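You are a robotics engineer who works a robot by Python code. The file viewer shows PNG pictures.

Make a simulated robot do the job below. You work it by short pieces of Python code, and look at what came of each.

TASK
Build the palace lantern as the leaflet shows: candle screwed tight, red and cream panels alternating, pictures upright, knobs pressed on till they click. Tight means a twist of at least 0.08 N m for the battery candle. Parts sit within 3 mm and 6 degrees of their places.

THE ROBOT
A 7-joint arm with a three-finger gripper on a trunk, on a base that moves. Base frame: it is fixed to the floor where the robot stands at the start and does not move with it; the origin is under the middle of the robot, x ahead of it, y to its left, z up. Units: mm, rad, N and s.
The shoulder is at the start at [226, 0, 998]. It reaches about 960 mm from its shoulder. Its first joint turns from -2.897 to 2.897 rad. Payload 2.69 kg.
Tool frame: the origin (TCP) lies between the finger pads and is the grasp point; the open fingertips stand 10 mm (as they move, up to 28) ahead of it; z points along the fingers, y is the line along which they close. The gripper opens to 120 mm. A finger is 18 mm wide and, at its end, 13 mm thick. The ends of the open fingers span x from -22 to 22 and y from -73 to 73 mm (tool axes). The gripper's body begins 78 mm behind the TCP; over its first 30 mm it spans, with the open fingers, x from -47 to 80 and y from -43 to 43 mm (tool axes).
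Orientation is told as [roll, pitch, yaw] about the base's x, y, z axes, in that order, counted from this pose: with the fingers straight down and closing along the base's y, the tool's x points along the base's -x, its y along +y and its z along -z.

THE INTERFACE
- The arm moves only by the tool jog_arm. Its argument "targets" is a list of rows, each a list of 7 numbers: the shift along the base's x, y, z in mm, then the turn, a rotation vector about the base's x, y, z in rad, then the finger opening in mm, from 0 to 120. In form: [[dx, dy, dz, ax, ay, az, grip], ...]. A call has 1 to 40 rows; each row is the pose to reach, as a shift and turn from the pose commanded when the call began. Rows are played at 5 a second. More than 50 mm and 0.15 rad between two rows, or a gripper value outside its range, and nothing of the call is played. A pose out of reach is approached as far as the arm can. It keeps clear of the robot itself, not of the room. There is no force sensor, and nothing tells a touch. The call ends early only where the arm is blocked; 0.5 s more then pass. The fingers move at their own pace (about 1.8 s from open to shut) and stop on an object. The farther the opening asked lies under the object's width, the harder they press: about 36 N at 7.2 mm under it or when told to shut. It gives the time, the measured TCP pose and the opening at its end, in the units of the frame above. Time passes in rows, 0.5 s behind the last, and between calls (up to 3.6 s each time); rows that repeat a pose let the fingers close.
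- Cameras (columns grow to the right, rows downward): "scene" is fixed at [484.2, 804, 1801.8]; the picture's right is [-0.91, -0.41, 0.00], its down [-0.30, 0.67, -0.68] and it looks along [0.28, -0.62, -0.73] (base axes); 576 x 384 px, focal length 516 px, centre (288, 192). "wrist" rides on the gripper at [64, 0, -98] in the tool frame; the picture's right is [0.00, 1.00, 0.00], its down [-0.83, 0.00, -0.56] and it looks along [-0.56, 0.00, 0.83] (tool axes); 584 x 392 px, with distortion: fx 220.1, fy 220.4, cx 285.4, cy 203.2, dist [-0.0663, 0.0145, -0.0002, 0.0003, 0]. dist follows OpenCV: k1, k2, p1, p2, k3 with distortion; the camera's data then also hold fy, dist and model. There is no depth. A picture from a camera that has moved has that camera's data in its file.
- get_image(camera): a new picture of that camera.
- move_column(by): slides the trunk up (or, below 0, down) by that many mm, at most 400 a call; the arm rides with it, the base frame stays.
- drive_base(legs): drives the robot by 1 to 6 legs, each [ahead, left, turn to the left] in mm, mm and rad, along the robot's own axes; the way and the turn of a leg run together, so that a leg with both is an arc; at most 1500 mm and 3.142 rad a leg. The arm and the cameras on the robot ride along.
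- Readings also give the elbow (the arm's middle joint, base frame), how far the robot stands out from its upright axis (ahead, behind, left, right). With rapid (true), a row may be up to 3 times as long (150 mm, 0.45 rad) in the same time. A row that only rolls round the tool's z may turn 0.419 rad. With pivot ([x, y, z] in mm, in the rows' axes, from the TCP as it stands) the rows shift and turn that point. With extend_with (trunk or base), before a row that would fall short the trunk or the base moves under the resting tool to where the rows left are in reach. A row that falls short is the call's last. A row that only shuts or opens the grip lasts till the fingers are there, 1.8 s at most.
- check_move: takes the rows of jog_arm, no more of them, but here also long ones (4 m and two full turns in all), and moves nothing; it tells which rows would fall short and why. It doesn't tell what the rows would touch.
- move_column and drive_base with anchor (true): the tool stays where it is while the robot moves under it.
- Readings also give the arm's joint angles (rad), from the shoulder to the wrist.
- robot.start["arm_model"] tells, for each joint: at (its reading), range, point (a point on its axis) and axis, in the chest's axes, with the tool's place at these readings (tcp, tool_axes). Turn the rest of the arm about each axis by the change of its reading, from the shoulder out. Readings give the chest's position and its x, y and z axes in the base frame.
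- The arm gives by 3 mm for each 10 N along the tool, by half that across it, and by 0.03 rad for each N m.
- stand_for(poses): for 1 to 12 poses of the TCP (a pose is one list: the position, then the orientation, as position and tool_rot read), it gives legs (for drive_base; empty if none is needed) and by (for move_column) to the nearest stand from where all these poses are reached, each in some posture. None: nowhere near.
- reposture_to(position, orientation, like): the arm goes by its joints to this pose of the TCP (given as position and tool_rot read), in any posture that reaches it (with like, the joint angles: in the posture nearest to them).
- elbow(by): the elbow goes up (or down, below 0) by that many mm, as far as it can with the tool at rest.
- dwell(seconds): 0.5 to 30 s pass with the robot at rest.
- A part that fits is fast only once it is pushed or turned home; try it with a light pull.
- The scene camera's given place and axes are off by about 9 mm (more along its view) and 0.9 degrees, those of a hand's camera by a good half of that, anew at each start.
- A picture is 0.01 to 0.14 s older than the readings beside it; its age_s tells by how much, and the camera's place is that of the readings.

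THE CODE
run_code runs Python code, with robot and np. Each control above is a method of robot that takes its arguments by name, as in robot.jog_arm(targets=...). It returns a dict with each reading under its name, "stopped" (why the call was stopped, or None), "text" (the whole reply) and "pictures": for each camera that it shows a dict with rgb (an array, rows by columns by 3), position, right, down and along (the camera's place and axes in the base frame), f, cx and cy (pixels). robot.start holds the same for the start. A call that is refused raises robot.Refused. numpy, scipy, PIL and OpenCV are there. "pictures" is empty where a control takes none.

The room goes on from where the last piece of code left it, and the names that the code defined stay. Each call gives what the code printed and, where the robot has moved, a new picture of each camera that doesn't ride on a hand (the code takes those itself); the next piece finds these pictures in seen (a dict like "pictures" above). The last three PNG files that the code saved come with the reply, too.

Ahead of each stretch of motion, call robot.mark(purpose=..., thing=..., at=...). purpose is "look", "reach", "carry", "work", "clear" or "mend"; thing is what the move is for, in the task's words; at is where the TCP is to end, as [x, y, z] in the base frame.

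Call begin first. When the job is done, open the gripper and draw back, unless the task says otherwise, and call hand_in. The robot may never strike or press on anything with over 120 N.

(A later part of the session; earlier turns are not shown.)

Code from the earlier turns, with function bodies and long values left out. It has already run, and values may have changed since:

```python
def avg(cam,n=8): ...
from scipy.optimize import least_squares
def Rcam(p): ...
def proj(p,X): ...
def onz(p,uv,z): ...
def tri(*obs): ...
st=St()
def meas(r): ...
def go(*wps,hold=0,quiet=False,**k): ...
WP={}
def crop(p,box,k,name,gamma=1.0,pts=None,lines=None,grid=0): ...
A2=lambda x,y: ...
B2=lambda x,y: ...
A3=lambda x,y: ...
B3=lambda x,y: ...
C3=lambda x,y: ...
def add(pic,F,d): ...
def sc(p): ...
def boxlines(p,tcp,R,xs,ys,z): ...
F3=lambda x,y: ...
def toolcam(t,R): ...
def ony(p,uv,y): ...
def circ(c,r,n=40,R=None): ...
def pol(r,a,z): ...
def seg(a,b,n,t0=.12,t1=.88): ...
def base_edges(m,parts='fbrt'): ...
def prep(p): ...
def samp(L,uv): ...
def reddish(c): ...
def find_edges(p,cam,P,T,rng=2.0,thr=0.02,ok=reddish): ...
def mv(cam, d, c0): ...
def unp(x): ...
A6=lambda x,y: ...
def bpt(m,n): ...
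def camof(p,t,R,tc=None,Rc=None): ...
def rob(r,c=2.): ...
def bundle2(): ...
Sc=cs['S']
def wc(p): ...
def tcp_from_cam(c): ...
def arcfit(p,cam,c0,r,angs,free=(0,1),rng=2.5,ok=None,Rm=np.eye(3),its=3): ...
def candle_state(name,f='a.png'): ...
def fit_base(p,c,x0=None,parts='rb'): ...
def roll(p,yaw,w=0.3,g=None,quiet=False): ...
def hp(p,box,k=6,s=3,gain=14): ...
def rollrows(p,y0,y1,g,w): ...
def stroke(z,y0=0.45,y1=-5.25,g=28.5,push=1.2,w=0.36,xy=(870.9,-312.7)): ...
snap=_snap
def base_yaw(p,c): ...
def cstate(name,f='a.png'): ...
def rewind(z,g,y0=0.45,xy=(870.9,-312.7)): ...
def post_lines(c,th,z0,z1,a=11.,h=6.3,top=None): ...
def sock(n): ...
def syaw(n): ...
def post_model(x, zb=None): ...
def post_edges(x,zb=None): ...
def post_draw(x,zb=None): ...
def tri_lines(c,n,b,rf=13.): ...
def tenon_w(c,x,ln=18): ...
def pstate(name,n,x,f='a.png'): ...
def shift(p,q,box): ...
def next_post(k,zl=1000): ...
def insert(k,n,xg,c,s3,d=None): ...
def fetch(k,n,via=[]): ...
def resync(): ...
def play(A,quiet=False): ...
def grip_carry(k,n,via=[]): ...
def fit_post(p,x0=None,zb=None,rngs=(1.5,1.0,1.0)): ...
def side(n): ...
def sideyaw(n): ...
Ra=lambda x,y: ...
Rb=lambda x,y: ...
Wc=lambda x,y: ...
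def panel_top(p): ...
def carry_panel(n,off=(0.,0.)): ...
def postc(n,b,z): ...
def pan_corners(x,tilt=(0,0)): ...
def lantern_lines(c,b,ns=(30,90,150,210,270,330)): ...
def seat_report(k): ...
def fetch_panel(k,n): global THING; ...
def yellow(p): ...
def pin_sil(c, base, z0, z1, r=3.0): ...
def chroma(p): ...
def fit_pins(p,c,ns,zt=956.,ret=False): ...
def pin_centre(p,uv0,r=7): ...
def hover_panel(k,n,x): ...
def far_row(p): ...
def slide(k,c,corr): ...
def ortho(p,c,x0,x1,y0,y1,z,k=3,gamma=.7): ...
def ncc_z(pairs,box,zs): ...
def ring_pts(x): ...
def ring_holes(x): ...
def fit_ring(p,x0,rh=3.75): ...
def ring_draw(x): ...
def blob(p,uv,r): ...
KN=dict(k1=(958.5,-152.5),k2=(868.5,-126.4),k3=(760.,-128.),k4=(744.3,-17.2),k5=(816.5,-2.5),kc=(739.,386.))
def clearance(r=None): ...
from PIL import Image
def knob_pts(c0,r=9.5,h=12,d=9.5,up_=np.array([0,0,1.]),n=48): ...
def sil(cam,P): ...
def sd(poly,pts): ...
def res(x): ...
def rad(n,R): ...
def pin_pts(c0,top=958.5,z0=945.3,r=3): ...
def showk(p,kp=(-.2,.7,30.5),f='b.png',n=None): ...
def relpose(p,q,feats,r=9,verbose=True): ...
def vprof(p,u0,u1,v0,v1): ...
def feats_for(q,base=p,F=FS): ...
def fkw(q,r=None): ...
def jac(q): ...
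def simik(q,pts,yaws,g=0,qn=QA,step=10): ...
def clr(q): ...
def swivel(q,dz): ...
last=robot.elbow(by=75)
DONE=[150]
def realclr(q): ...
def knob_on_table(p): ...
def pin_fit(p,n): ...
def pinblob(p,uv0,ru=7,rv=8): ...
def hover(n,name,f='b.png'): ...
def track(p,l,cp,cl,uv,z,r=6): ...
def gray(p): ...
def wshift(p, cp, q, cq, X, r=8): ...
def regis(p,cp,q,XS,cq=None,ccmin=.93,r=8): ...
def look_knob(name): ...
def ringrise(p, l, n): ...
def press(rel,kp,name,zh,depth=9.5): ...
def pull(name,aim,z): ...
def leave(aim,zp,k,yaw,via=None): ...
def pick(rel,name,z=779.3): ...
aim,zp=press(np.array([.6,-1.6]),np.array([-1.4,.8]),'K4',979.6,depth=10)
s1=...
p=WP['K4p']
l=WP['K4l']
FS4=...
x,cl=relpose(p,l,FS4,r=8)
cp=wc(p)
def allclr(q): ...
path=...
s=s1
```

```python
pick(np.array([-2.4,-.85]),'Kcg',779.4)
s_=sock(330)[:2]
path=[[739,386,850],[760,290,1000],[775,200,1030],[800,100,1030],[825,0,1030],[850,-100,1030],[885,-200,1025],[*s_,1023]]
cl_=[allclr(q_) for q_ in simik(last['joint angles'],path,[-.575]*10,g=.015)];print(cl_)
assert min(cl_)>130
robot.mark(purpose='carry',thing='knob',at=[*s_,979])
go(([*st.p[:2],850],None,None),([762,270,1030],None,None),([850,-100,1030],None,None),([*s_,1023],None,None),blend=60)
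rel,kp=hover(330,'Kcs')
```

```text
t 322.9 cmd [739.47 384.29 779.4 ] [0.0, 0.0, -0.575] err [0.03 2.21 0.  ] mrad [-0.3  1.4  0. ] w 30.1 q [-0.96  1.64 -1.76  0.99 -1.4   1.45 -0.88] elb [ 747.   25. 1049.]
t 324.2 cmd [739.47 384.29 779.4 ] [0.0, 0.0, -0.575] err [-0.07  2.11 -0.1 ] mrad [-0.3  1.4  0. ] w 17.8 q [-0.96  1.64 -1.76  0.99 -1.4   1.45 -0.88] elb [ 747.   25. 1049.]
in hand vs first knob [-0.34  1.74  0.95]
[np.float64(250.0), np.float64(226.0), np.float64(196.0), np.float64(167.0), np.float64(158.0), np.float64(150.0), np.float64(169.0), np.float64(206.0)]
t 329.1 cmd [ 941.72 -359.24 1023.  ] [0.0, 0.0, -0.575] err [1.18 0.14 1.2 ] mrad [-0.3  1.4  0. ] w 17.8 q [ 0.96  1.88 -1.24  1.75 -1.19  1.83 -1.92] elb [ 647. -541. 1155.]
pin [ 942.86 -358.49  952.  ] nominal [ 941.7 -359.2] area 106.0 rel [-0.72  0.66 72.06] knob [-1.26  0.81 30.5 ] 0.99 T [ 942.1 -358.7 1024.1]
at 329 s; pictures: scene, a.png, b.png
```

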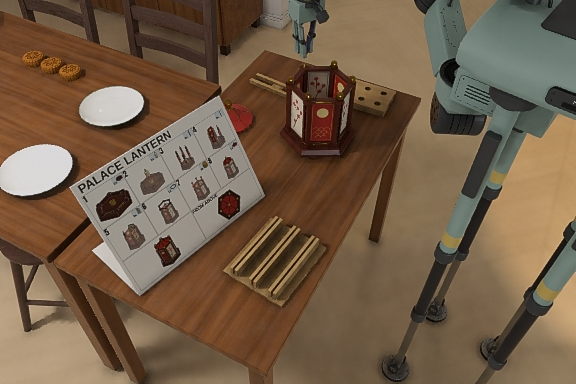

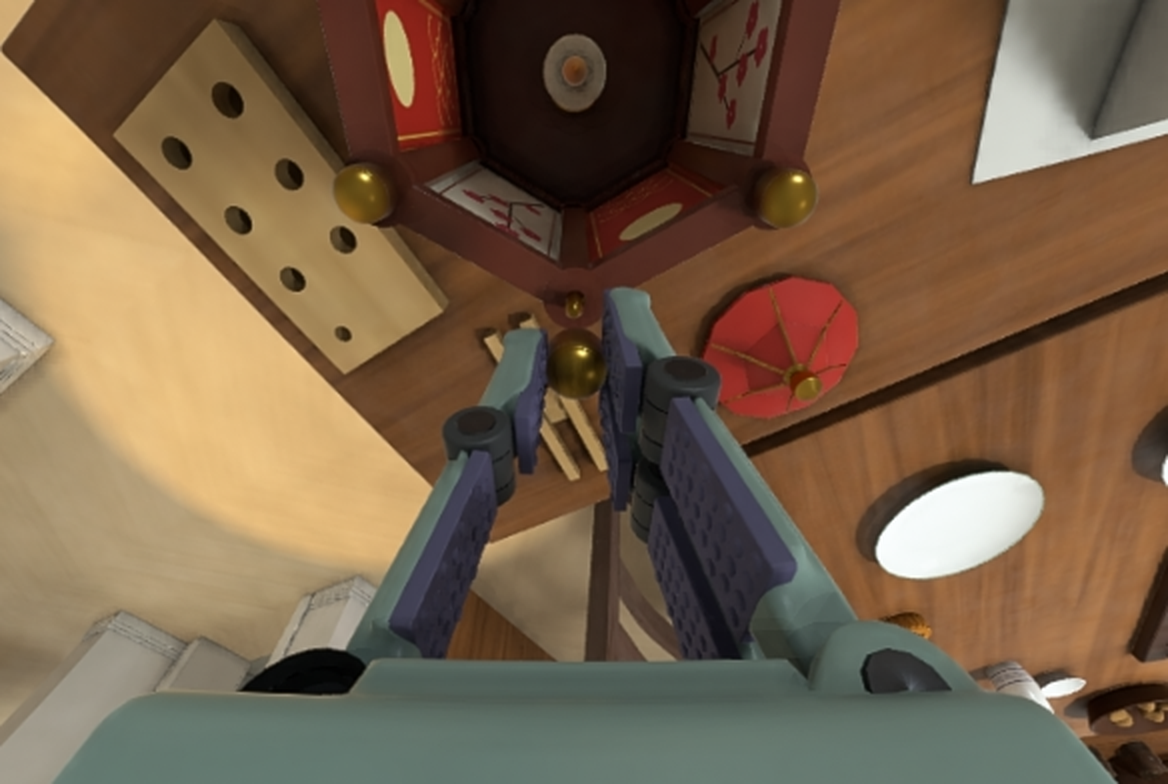

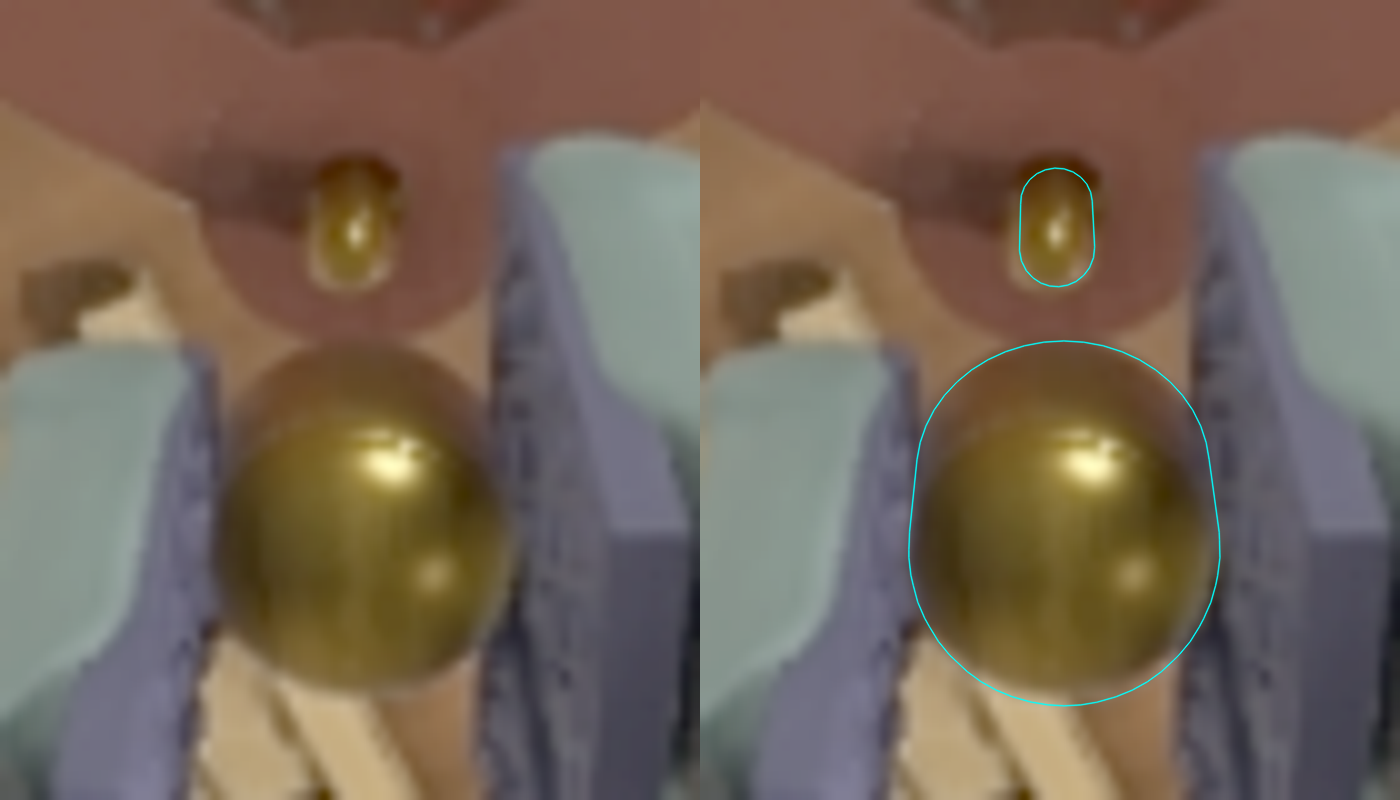

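```python
aim,zp=press(np.array([-.9,-.3]),np.array([-2.0,.8]),'Kc',979.0,depth=10)
s0=avg('scene',24)
if zp-st.p[2]>6.0:
    pull('Kc',aim,zp+3.7)
    s1=avg('scene',24)
    p=WP['Kcp'];l=WP['Kcl'];print('boss',shift(p,l,(270,146,298,160)).round(2))
```

```text
t 331.2 cmd [ 940.2  -359.57  969.  ] [0.0, 0.0, -0.575] err [0.8  0.57 8.8 ] mrad [ 0.3 -5.  -2. ] w 17.8 q [ 0.98  1.82 -1.3   1.83 -1.25  1.76 -1.9 ] elb [ 646. -549. 1132.]
z pressed 978.8 load ~ 33.0 N  slip px [-0.02  0.18  0.99]
t 332.3 cmd [ 940.2  -359.57  982.48] [0.0, 0.0, -0.575] err [-0.3   1.17 -1.88] mrad [-2.5  1.6 -0. ] w 17.8 q [ 0.98  1.83 -1.29  1.83 -1.24  1.77 -1.9 ] elb [ 645. -551. 1136.]
pulled 980.7 slip in pull [ 0.02 -0.03  1.  ]
boss [-0.52 -0.49  0.97]
at 332 s; pictures: scene, a.png, b.png, c.png
```

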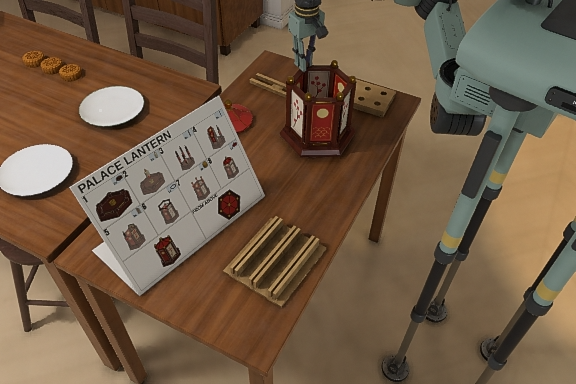

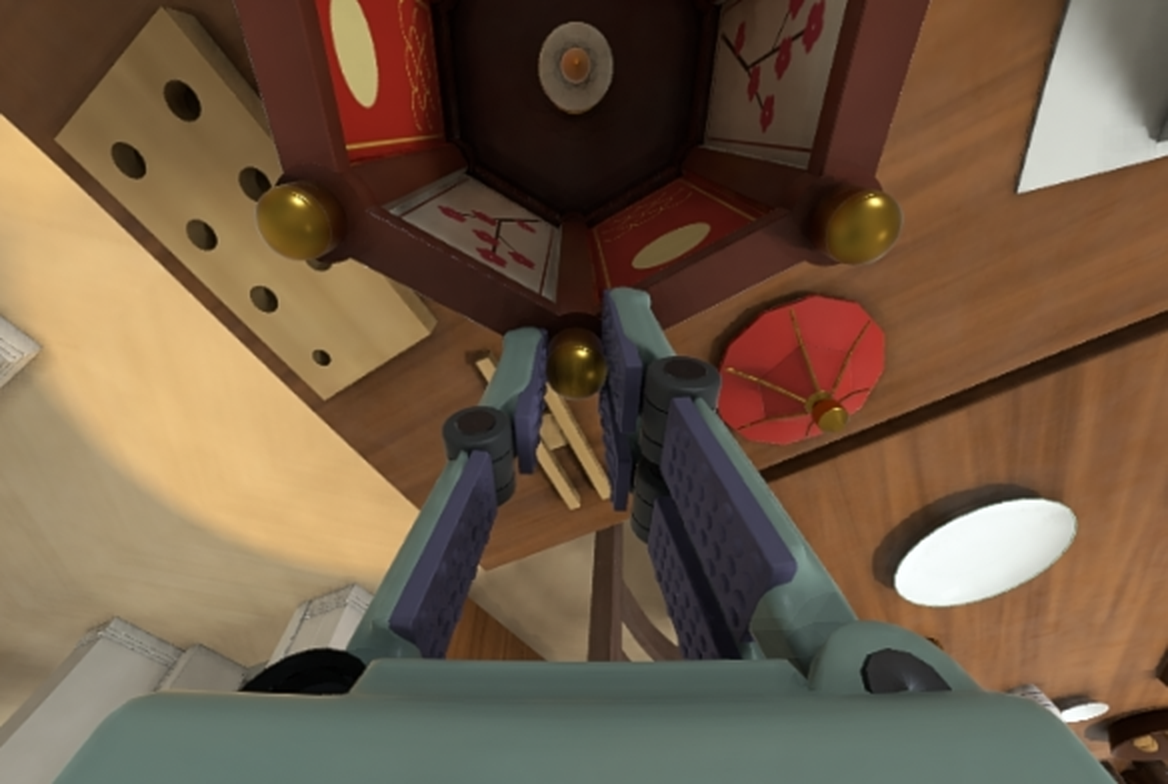

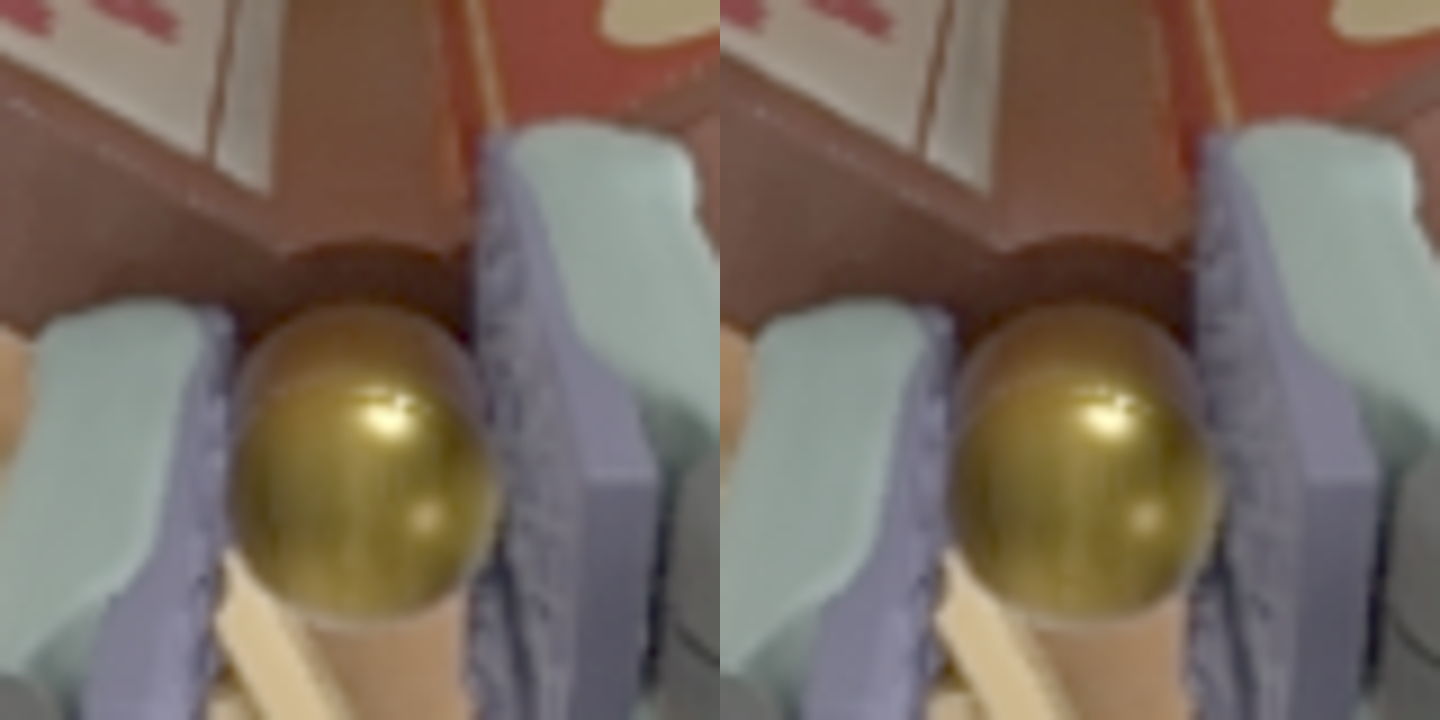

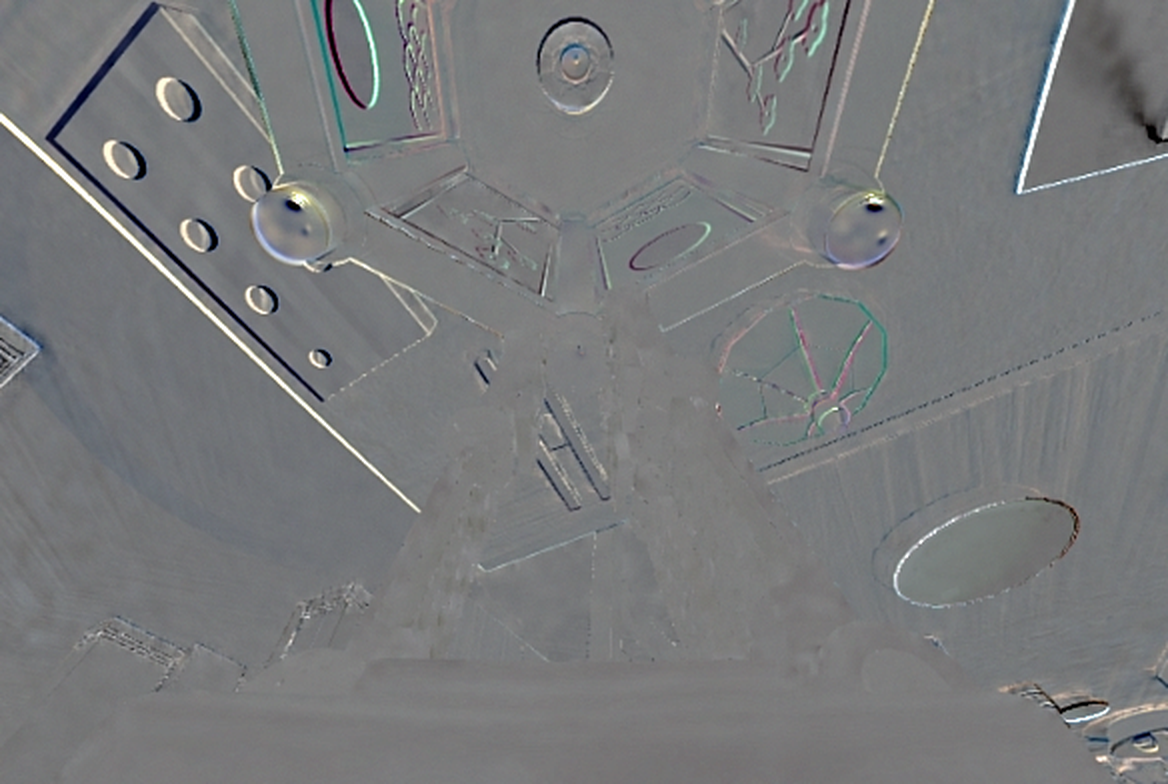

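```python
FS6=[((89,49),780),((63,79),780),((100,117),780),((131,149),780),((160,178),780),((161,197),780),((287,33),850),((510,94),747),((374,34),820),((412,205),800),((432,163),765),((287,250),775),((242,284),747),((490,275),750),((205,35),800)]
x,cl=relpose(p,l,FS6,r=8);cp=wc(p)
print('boss edge',shift(p,l,(280,151,298,161)).round(2))
for uv,z in [((289,156),945),((148,110),957),((432,112),957),((138,87),945),((440,87),945)]:track(p,l,cp,cl,uv,z,6 if z<950 else 9)
ims=[]
for nm in ('Kcs','Kcl','K1','K5s','K2l','K1s'):
    q=WP[nm] if nm!='K5s' else WP['K5l'];uv=proj(wc(q),[1150,-275,775])[0];b=(int(uv[0])-55,int(uv[1])-50,int(uv[0])+55,int(uv[1])+50);print(nm,b)
    ims.append(crop(q,b,5,None,.7))
Image.fromarray(np.vstack([np.hstack(ims[:3]),np.hstack(ims[3:])])).save('a.png')
crop(WP['Kcl'],(350,135,460,235),12,'b.png',.7);crop(s1,(205,85,270,145),16,'c.png',.7);
```

```text
rel [-0.27  0.21  3.35 -0.08  4.26  0.95] n 12 rms 0.26
boss edge [ 0.17 -0.42  0.99]
(289, 156) shift [ 0.5  -0.4   0.99] vs static [0.47 0.93] per mm up [0.02 0.59] rise 1.6
(148, 110) shift [ 1.89 -1.92  0.99] vs static [-1.97 -1.14] per mm up [-0.95  0.39] rise 1.4
(432, 112) shift [ 0.31 -2.07  1.  ] vs static [ 3.88 -1.67] per mm up [1.   0.41] rise 2.8
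(138, 87) shift [ 1.52 -1.36  0.99] vs static [-2.57 -1.27] per mm up [-0.97  0.22] rise 2.2
(440, 87) shift [-0.79 -0.54  1.  ] vs static [ 2.82 -0.85] per mm up [1.01 0.22] rise 2.5
Kcs (331, 135, 441, 235)
Kcl (342, 148, 452, 248)
K1 (267, 235, 377, 335)
K5s (374, 167, 484, 267)
K2l (249, 208, 359, 308)
K1s (288, 153, 398, 253)
at 332 s; pictures: a.png, b.png, c.png
```

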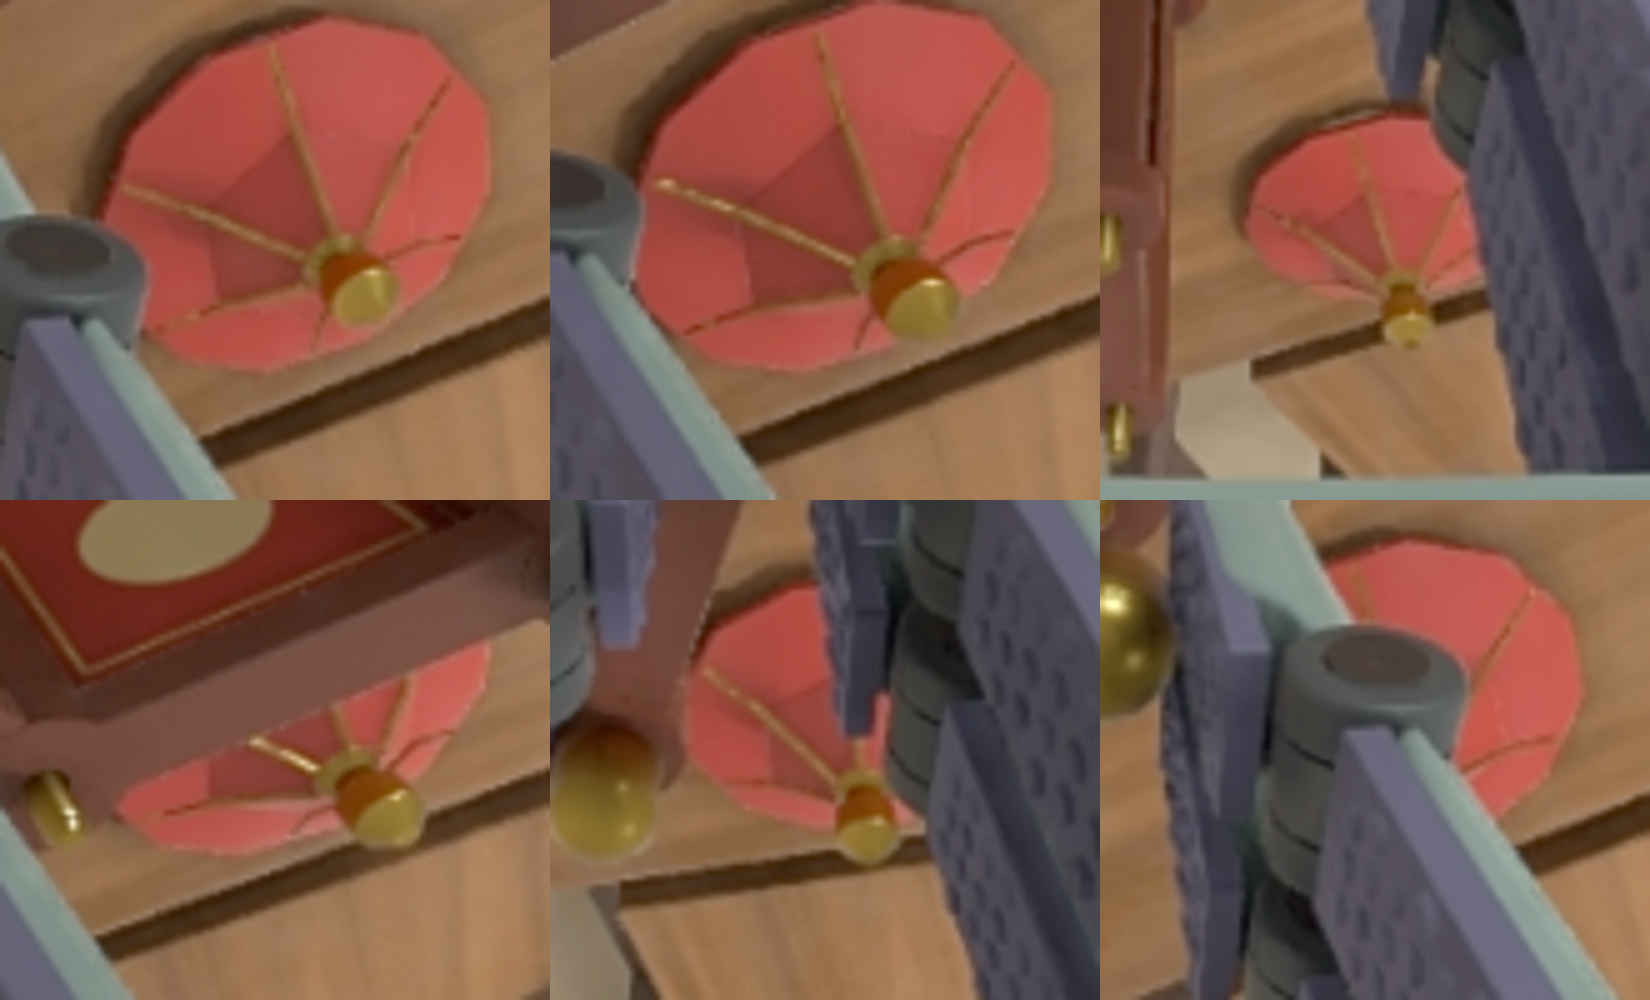

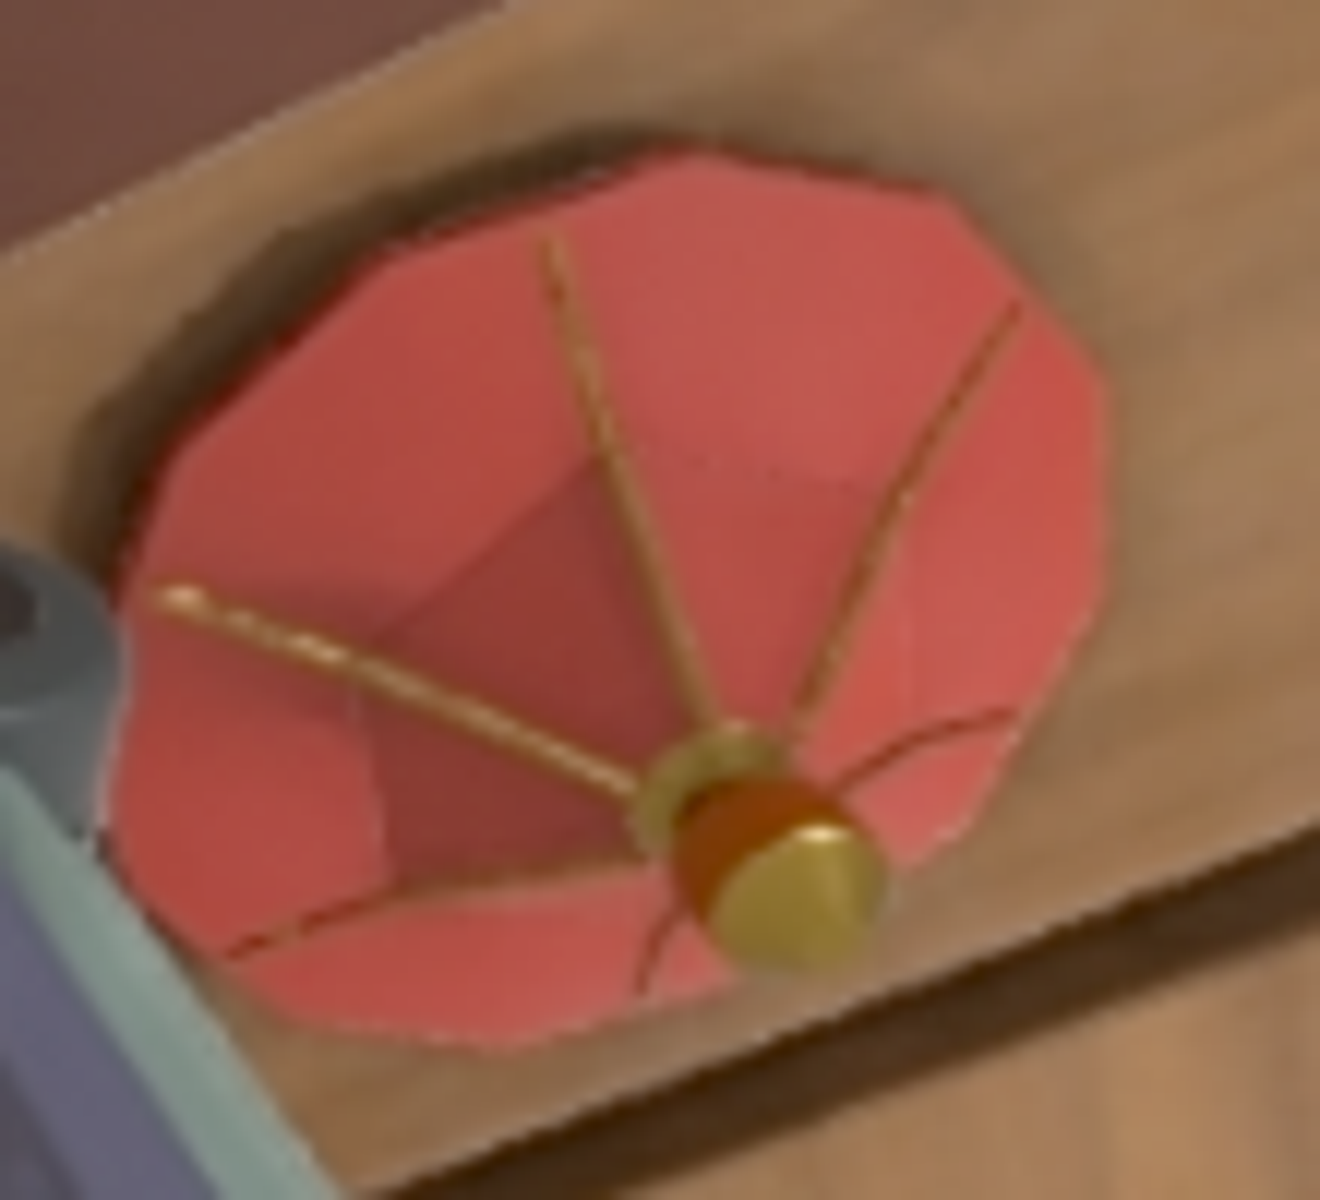

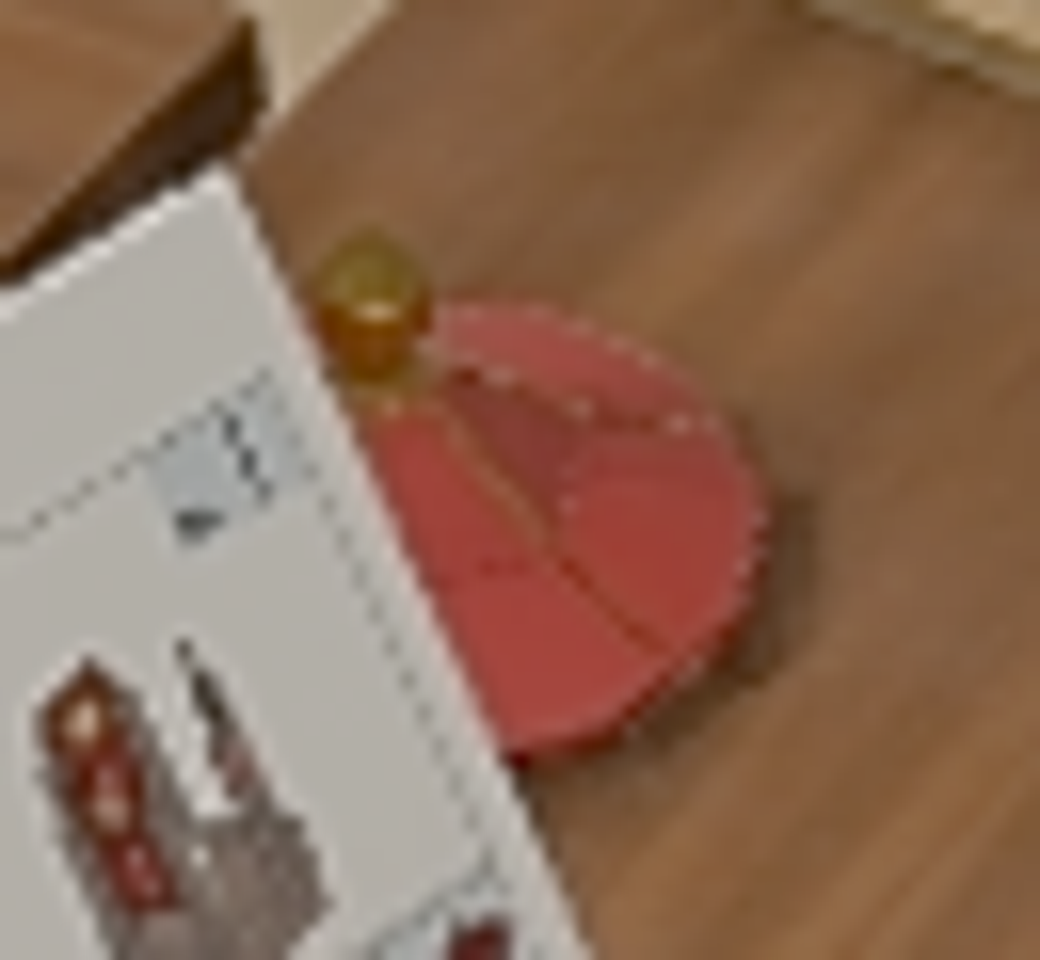

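```python
DONE.append(330)
obs=[(wc(WP['Kcl']),(416.3,209.4)),(wc(WP['Kcs']),(403.4,194.6)),(wc(WP['K5l']),(451.6,230.6)),(wc(WP['K2l']),(312.6,275.6)),(Sc,(228.3,102.4)),(wc(WP['K1']),(328.6,300))]
X,r_=tri(*obs);print(X,r_)
ims=[];names=[]
for nm,q in WP.items():
    if 'tcp' not in q: continue
    c=wc(q);v=(X-[0,0,30]-c['position'])@Rcam(c)
    if v[2]<0 or np.linalg.norm(v[:2])>1.4*v[2]:continue
    uv=proj(c,X-[0,0,30])[0]
    if 30<uv[0]<554 and 30<uv[1]<310 and not(215<uv[0]<385 and uv[1]>140):
        el=np.degrees(np.arcsin((c['position'][2]-X[2]+30)/np.linalg.norm(v)));names.append((nm,int(np.linalg.norm(v)),int(el),uv.round()))
print(sorted(names,key=lambda t:t[2]))
```

```text
[1147.21 -263.54  819.88] [array([0.5, 0.9]), array([-0.1, -0.5]), array([-0.5, -0.3]), array([-0.3, -0.3]), array([0.1, 0.1]), array([0.4, 0.4])]
[('R0', 682, 22, array([476., 308.])), ('C5', 363, 25, array([121., 294.])), ('C6', 363, 25, array([122., 296.])), ('C7_5', 362, 25, array([121., 295.])), ('C8_3', 362, 25, array([120., 296.])), ('C9', 362, 25, array([120., 296.])), ('C4', 364, 26, array([123., 292.])), ('P6i', 449, 31, array([551., 195.])), ('R1i', 447, 31, array([450., 259.])), ('P6s', 463, 34, array([532., 187.])), ('K4p', 503, 34, array([424., 254.])), ('K4l', 503, 34, array([424., 255.])), ('P2i', 393, 36, array([440., 238.])), ('K5p', 454, 38, array([441., 220.])), ('K4s', 525, 38, array([413., 239.])), ('P2s', 408, 39, array([430., 226.])), ('K5s', 454, 39, array([441., 220.])), ('K5l', 454, 39, array([441., 219.])), ('K5m', 454, 39, array([441., 219.])), ('R1e', 527, 43, array([412., 212.])), ('P4i', 332, 44, array([491., 138.])), ('R1s', 540, 45, array([408., 208.])), ('C1e', 504, 46, array([521.,  66.])), ('Kcp', 393, 46, array([407., 199.])), ('Kcl', 394, 46, array([408.,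 199.])), ('P4s', 352, 47, array([472., 132.])), ('C1s', 519, 47, array([509.,  64.])), ('W2', 410, 48, array([488.,  98.])), ('R2i', 310, 49, array([498.,  64.])), ('Kcs', 426, 51, array([396., 185.])), ('R2e', 417, 61, array([425.,  60.])), ('R2s', 433, 62, array([419.,  60.]))]
at 332 s; pictures: none, as the robot has not moved
```

```python
ims=[]
for nm in ('C5','C9','P2i','P4i','R2i','R2s'):
    q=WP[nm];uv=proj(wc(q),X-[0,0,35])[0];b=(int(uv[0])-68,int(uv[1])-60,int(uv[0])+68,int(uv[1])+60);print(nm,b)
    ims.append(crop(q,b,4,None,.7))
Image.fromarray(np.vstack([np.hstack(ims[:3]),np.hstack(ims[3:])])).save('a.png')
q=WP['K1h'];crop(q,(230,265,355,335),10,'b.png',.6);
q=WP['K5h'];crop(q,(400,215,515,320),10,'c.png',.8);
```

```text
C5 (55, 231, 191, 351)
C9 (53, 232, 189, 352)
P2i (369, 175, 505, 295)
P4i (419, 76, 555, 196)
R2i (425, 3, 561, 123)
R2s (349, 0, 485, 120)
at 332 s; pictures: a.png, b.png, c.png
```

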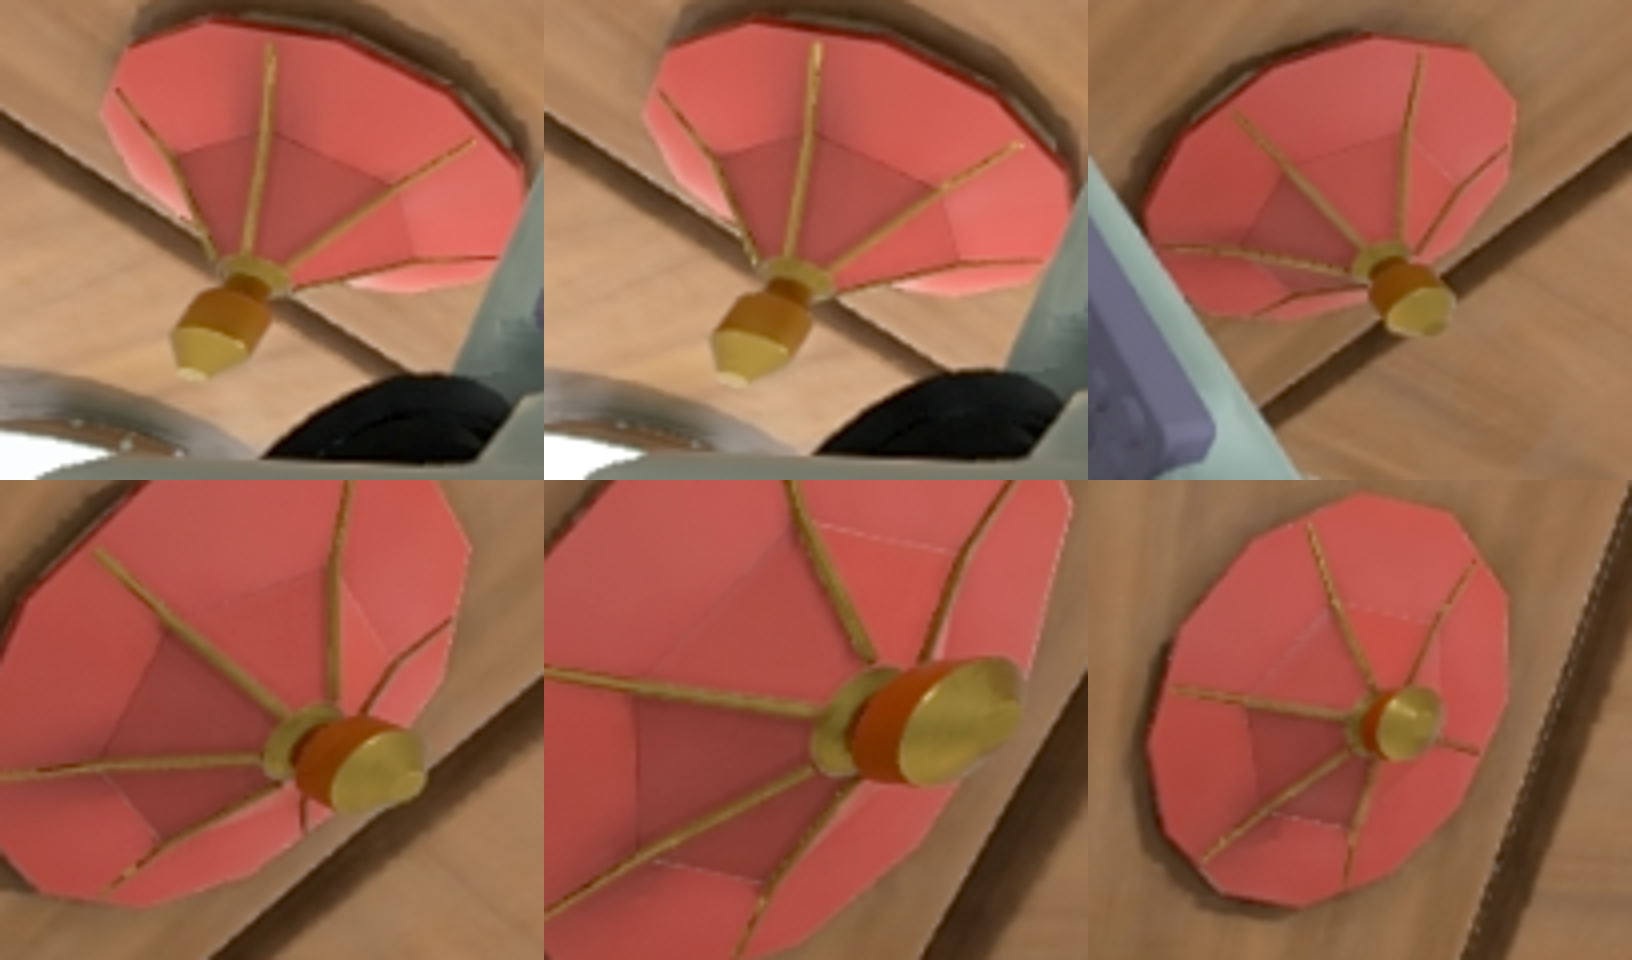

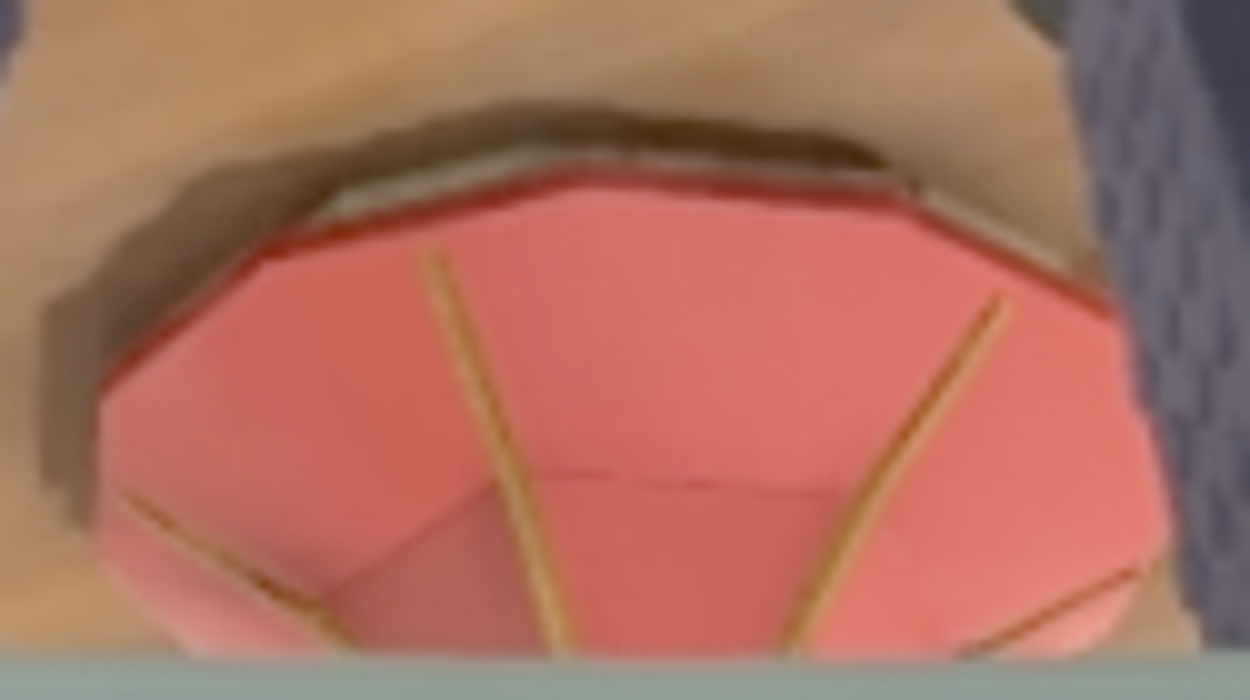

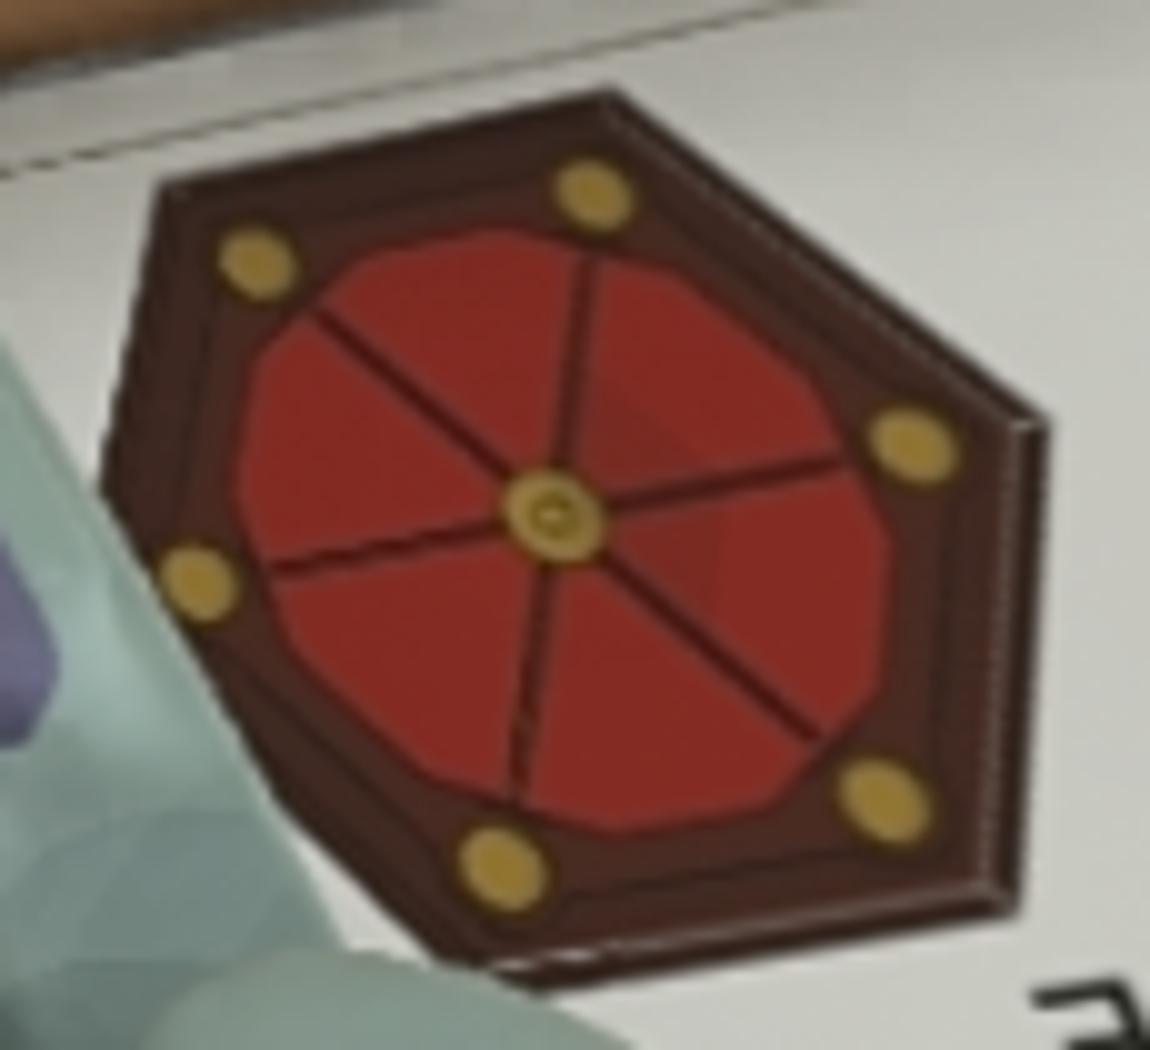

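```python
V1=(np.array([(1365,492),(1452,515),(1507,597),(1508,700),(1463,800),(1385,873),(1298,905),(1222,892),(1167,830),(1150,738),(1178,630),(1257,538)])-[1088,480])/4+[349,0]
V2=np.array([(690,152),(945,198),(1105,385),(1105,600),(965,835),(510,1052),(290,1025),(105,830),(175,465),(395,265)])/12+[350,135]
V3=np.array([(100,400),(265,258),(585,185),(905,208),(1168,520)])/10+[230,265]
V4=np.array([(130,48),(205,25),(340,42),(445,92),(100,112)])/4+[55,231]
R1_=(np.array([(1310,525),(1473,563),(1478,750),(1347,888),(1203,862),(1172,688)])-[1088,480])/4+[349,0]
def rimv(x):
    cx,cy,z,R,th,dl=x[:6];a=np.radians(np.concatenate([[th+60*k-dl,th+60*k+dl] for k in range(6)]));return np.c_[cx+R*np.cos(a),cy+R*np.sin(a),z+0*a]
cams=[wc(WP[n]) for n in ('R2s','Kcl','K1h','C5')]
print([np.degrees(np.arctan2(*(onz(cams[0],u,760)[:2]-X[:2])[::-1])).round(1) for u in R1_])
th0=np.degrees(np.angle(np.mean([np.exp(6j*np.arctan2(*(onz(cams[0],u,760)[:2]-X[:2])[::-1])) for u in R1_])))/6
def rr(x):
    out=[]
    for i,(c,V) in enumerate(zip(cams,(V1,V2,V3,V4))):
        uv=proj(c,rimv(x))+x[6+2*i:8+2*i];d=V[:,None]-uv[None];j=np.linalg.norm(d,axis=2).argmin(1);out+=list(d[np.arange(len(V)),j].ravel())+list(x[6+2*i:8+2*i]*.4)
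    return np.array(out)
s=least_squares(rr,np.r_[X[0],X[1],758,72,th0,15,np.zeros(8)]);RF=s.x;print(RF.round(2),np.sqrt((s.fun**2).mean()))
def lathe(c0,prof,n=40):
    a=np.linspace(0,2*np.pi,n);return [np.c_[c0[0]+r*np.cos(a),c0[1]+r*np.sin(a),z+0*a] for r,z in prof]
FP=[(11,792),(7.5,799),(11.5,803),(11.5,819),(4,829)]
ims=[]
for nm in ('C5','P2i','P4i','R2i','R2s','Kcl'):
    q=WP[nm];c=wc(q);uv=proj(c,[*RF[:2],810])[0];b=(int(uv[0])-35,int(uv[1])-30,int(uv[0])+35,int(uv[1])+30)
    ims.append(crop(q,b,7.5,None,.7,lines=[proj(c,L) for L in lathe(RF[:2],FP)]))
Image.fromarray(np.vstack([np.hstack(ims[:3]),np.hstack(ims[3:])])).save('a.png')
```

```text
[np.float64(108.7), np.float64(48.8), np.float64(-11.2), np.float64(-71.0), np.float64(-130.0), np.float64(168.9)]
[1148.04 -263.08  757.09   72.95  -11.95   15.64   -0.21    0.42   -0.31   -0.13   -0.43    1.91   -0.02    0.68] 0.9199635637865331
at 332 s; pictures: a.png
```

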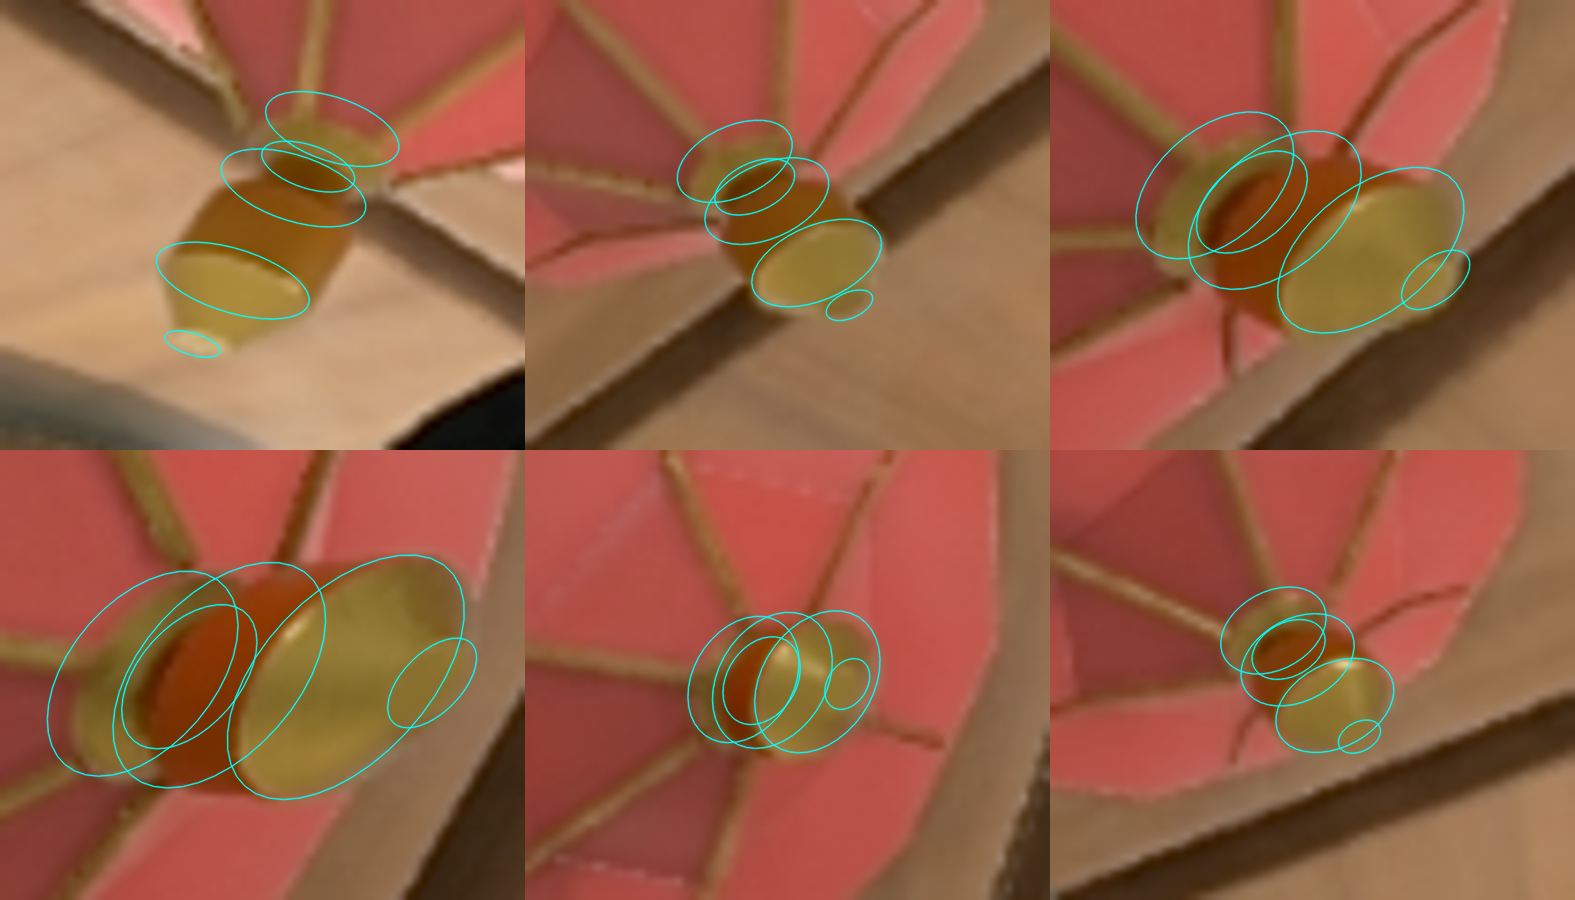

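```python
RC=np.array([1147.4,-263.5])
path=[[*aim,1012],[1050,-315,1005],[1130,-272,940],[*RC,865],[*RC,829]]
for g_ in (0,.015):print([(allclr(q_),fkw(q_)[2][3].round(0)) for q_ in simik(last['joint angles'],path,[-.575]*6,g=g_)][-2:])
assert allclr(simik(last['joint angles'],path,[-.575]*6,g=.015)[-2])>95
robot.mark(purpose='work',thing='knob',at=[*aim,zp-4])
go(([*aim,zp-4.5],None,None),v=4,quiet=True)
WP_seat=snap('Kcq',6,2,f=None)
robot.mark(purpose='clear',thing='knob',at=[*aim,1005])
go((None,None,30),quiet=True)
robot.mark(purpose='reach',thing='roof',at=[*RC,829])
go(([*aim,1014],None,32),([1075,-300,1005],-.575,38),([*RC,925],-.575,40),([*RC,866],None,40),blend=35)
print(allclr(last['joint angles']),allclr(simik(last['joint angles'],[[*RC,829]],[-.575]*2,g=.015)[0]))
p=snap('F0',8,2,f='a.png');c=wc(p)
FP=[(11,797),(11,810),(11,820),(4,828)]
uv=proj(c,[*RC,810])[0];b=(int(uv[0])-100,int(uv[1])-100,int(uv[0])+100,int(uv[1])+70)
V=rimv(np.r_[RC,RF[2:6]]);crop(p,b,6,'b.png',.7,lines=[proj(c,L) for L in lathe(RC,FP)]+[proj(c,np.r_[V,V[:1]])]);print(b,c['T'])
```

```text
[(np.float64(112.0), array([ 814., -402., 1077.])), (np.float64(94.0), array([ 814., -405., 1059.]))]
[(np.float64(100.0), array([ 815., -402., 1063.])), (np.float64(80.0), array([ 815., -405., 1044.]))]
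t 336.5 cmd [1147.4 -263.5  866. ] [0.0, 0.0, -0.575] err [ 0.7  0.1 -0.2] mrad [-0.8 -3.1  0. ] w 39.1 q [ 0.34  1.7  -1.57  1.07 -1.46  1.62 -2.07] elb [ 813. -405. 1077.]
112.0 93.0
(185, 59, 385, 229) [1148.3  -263.06  865.93]
at 337 s; pictures: scene, a.png, b.png
```

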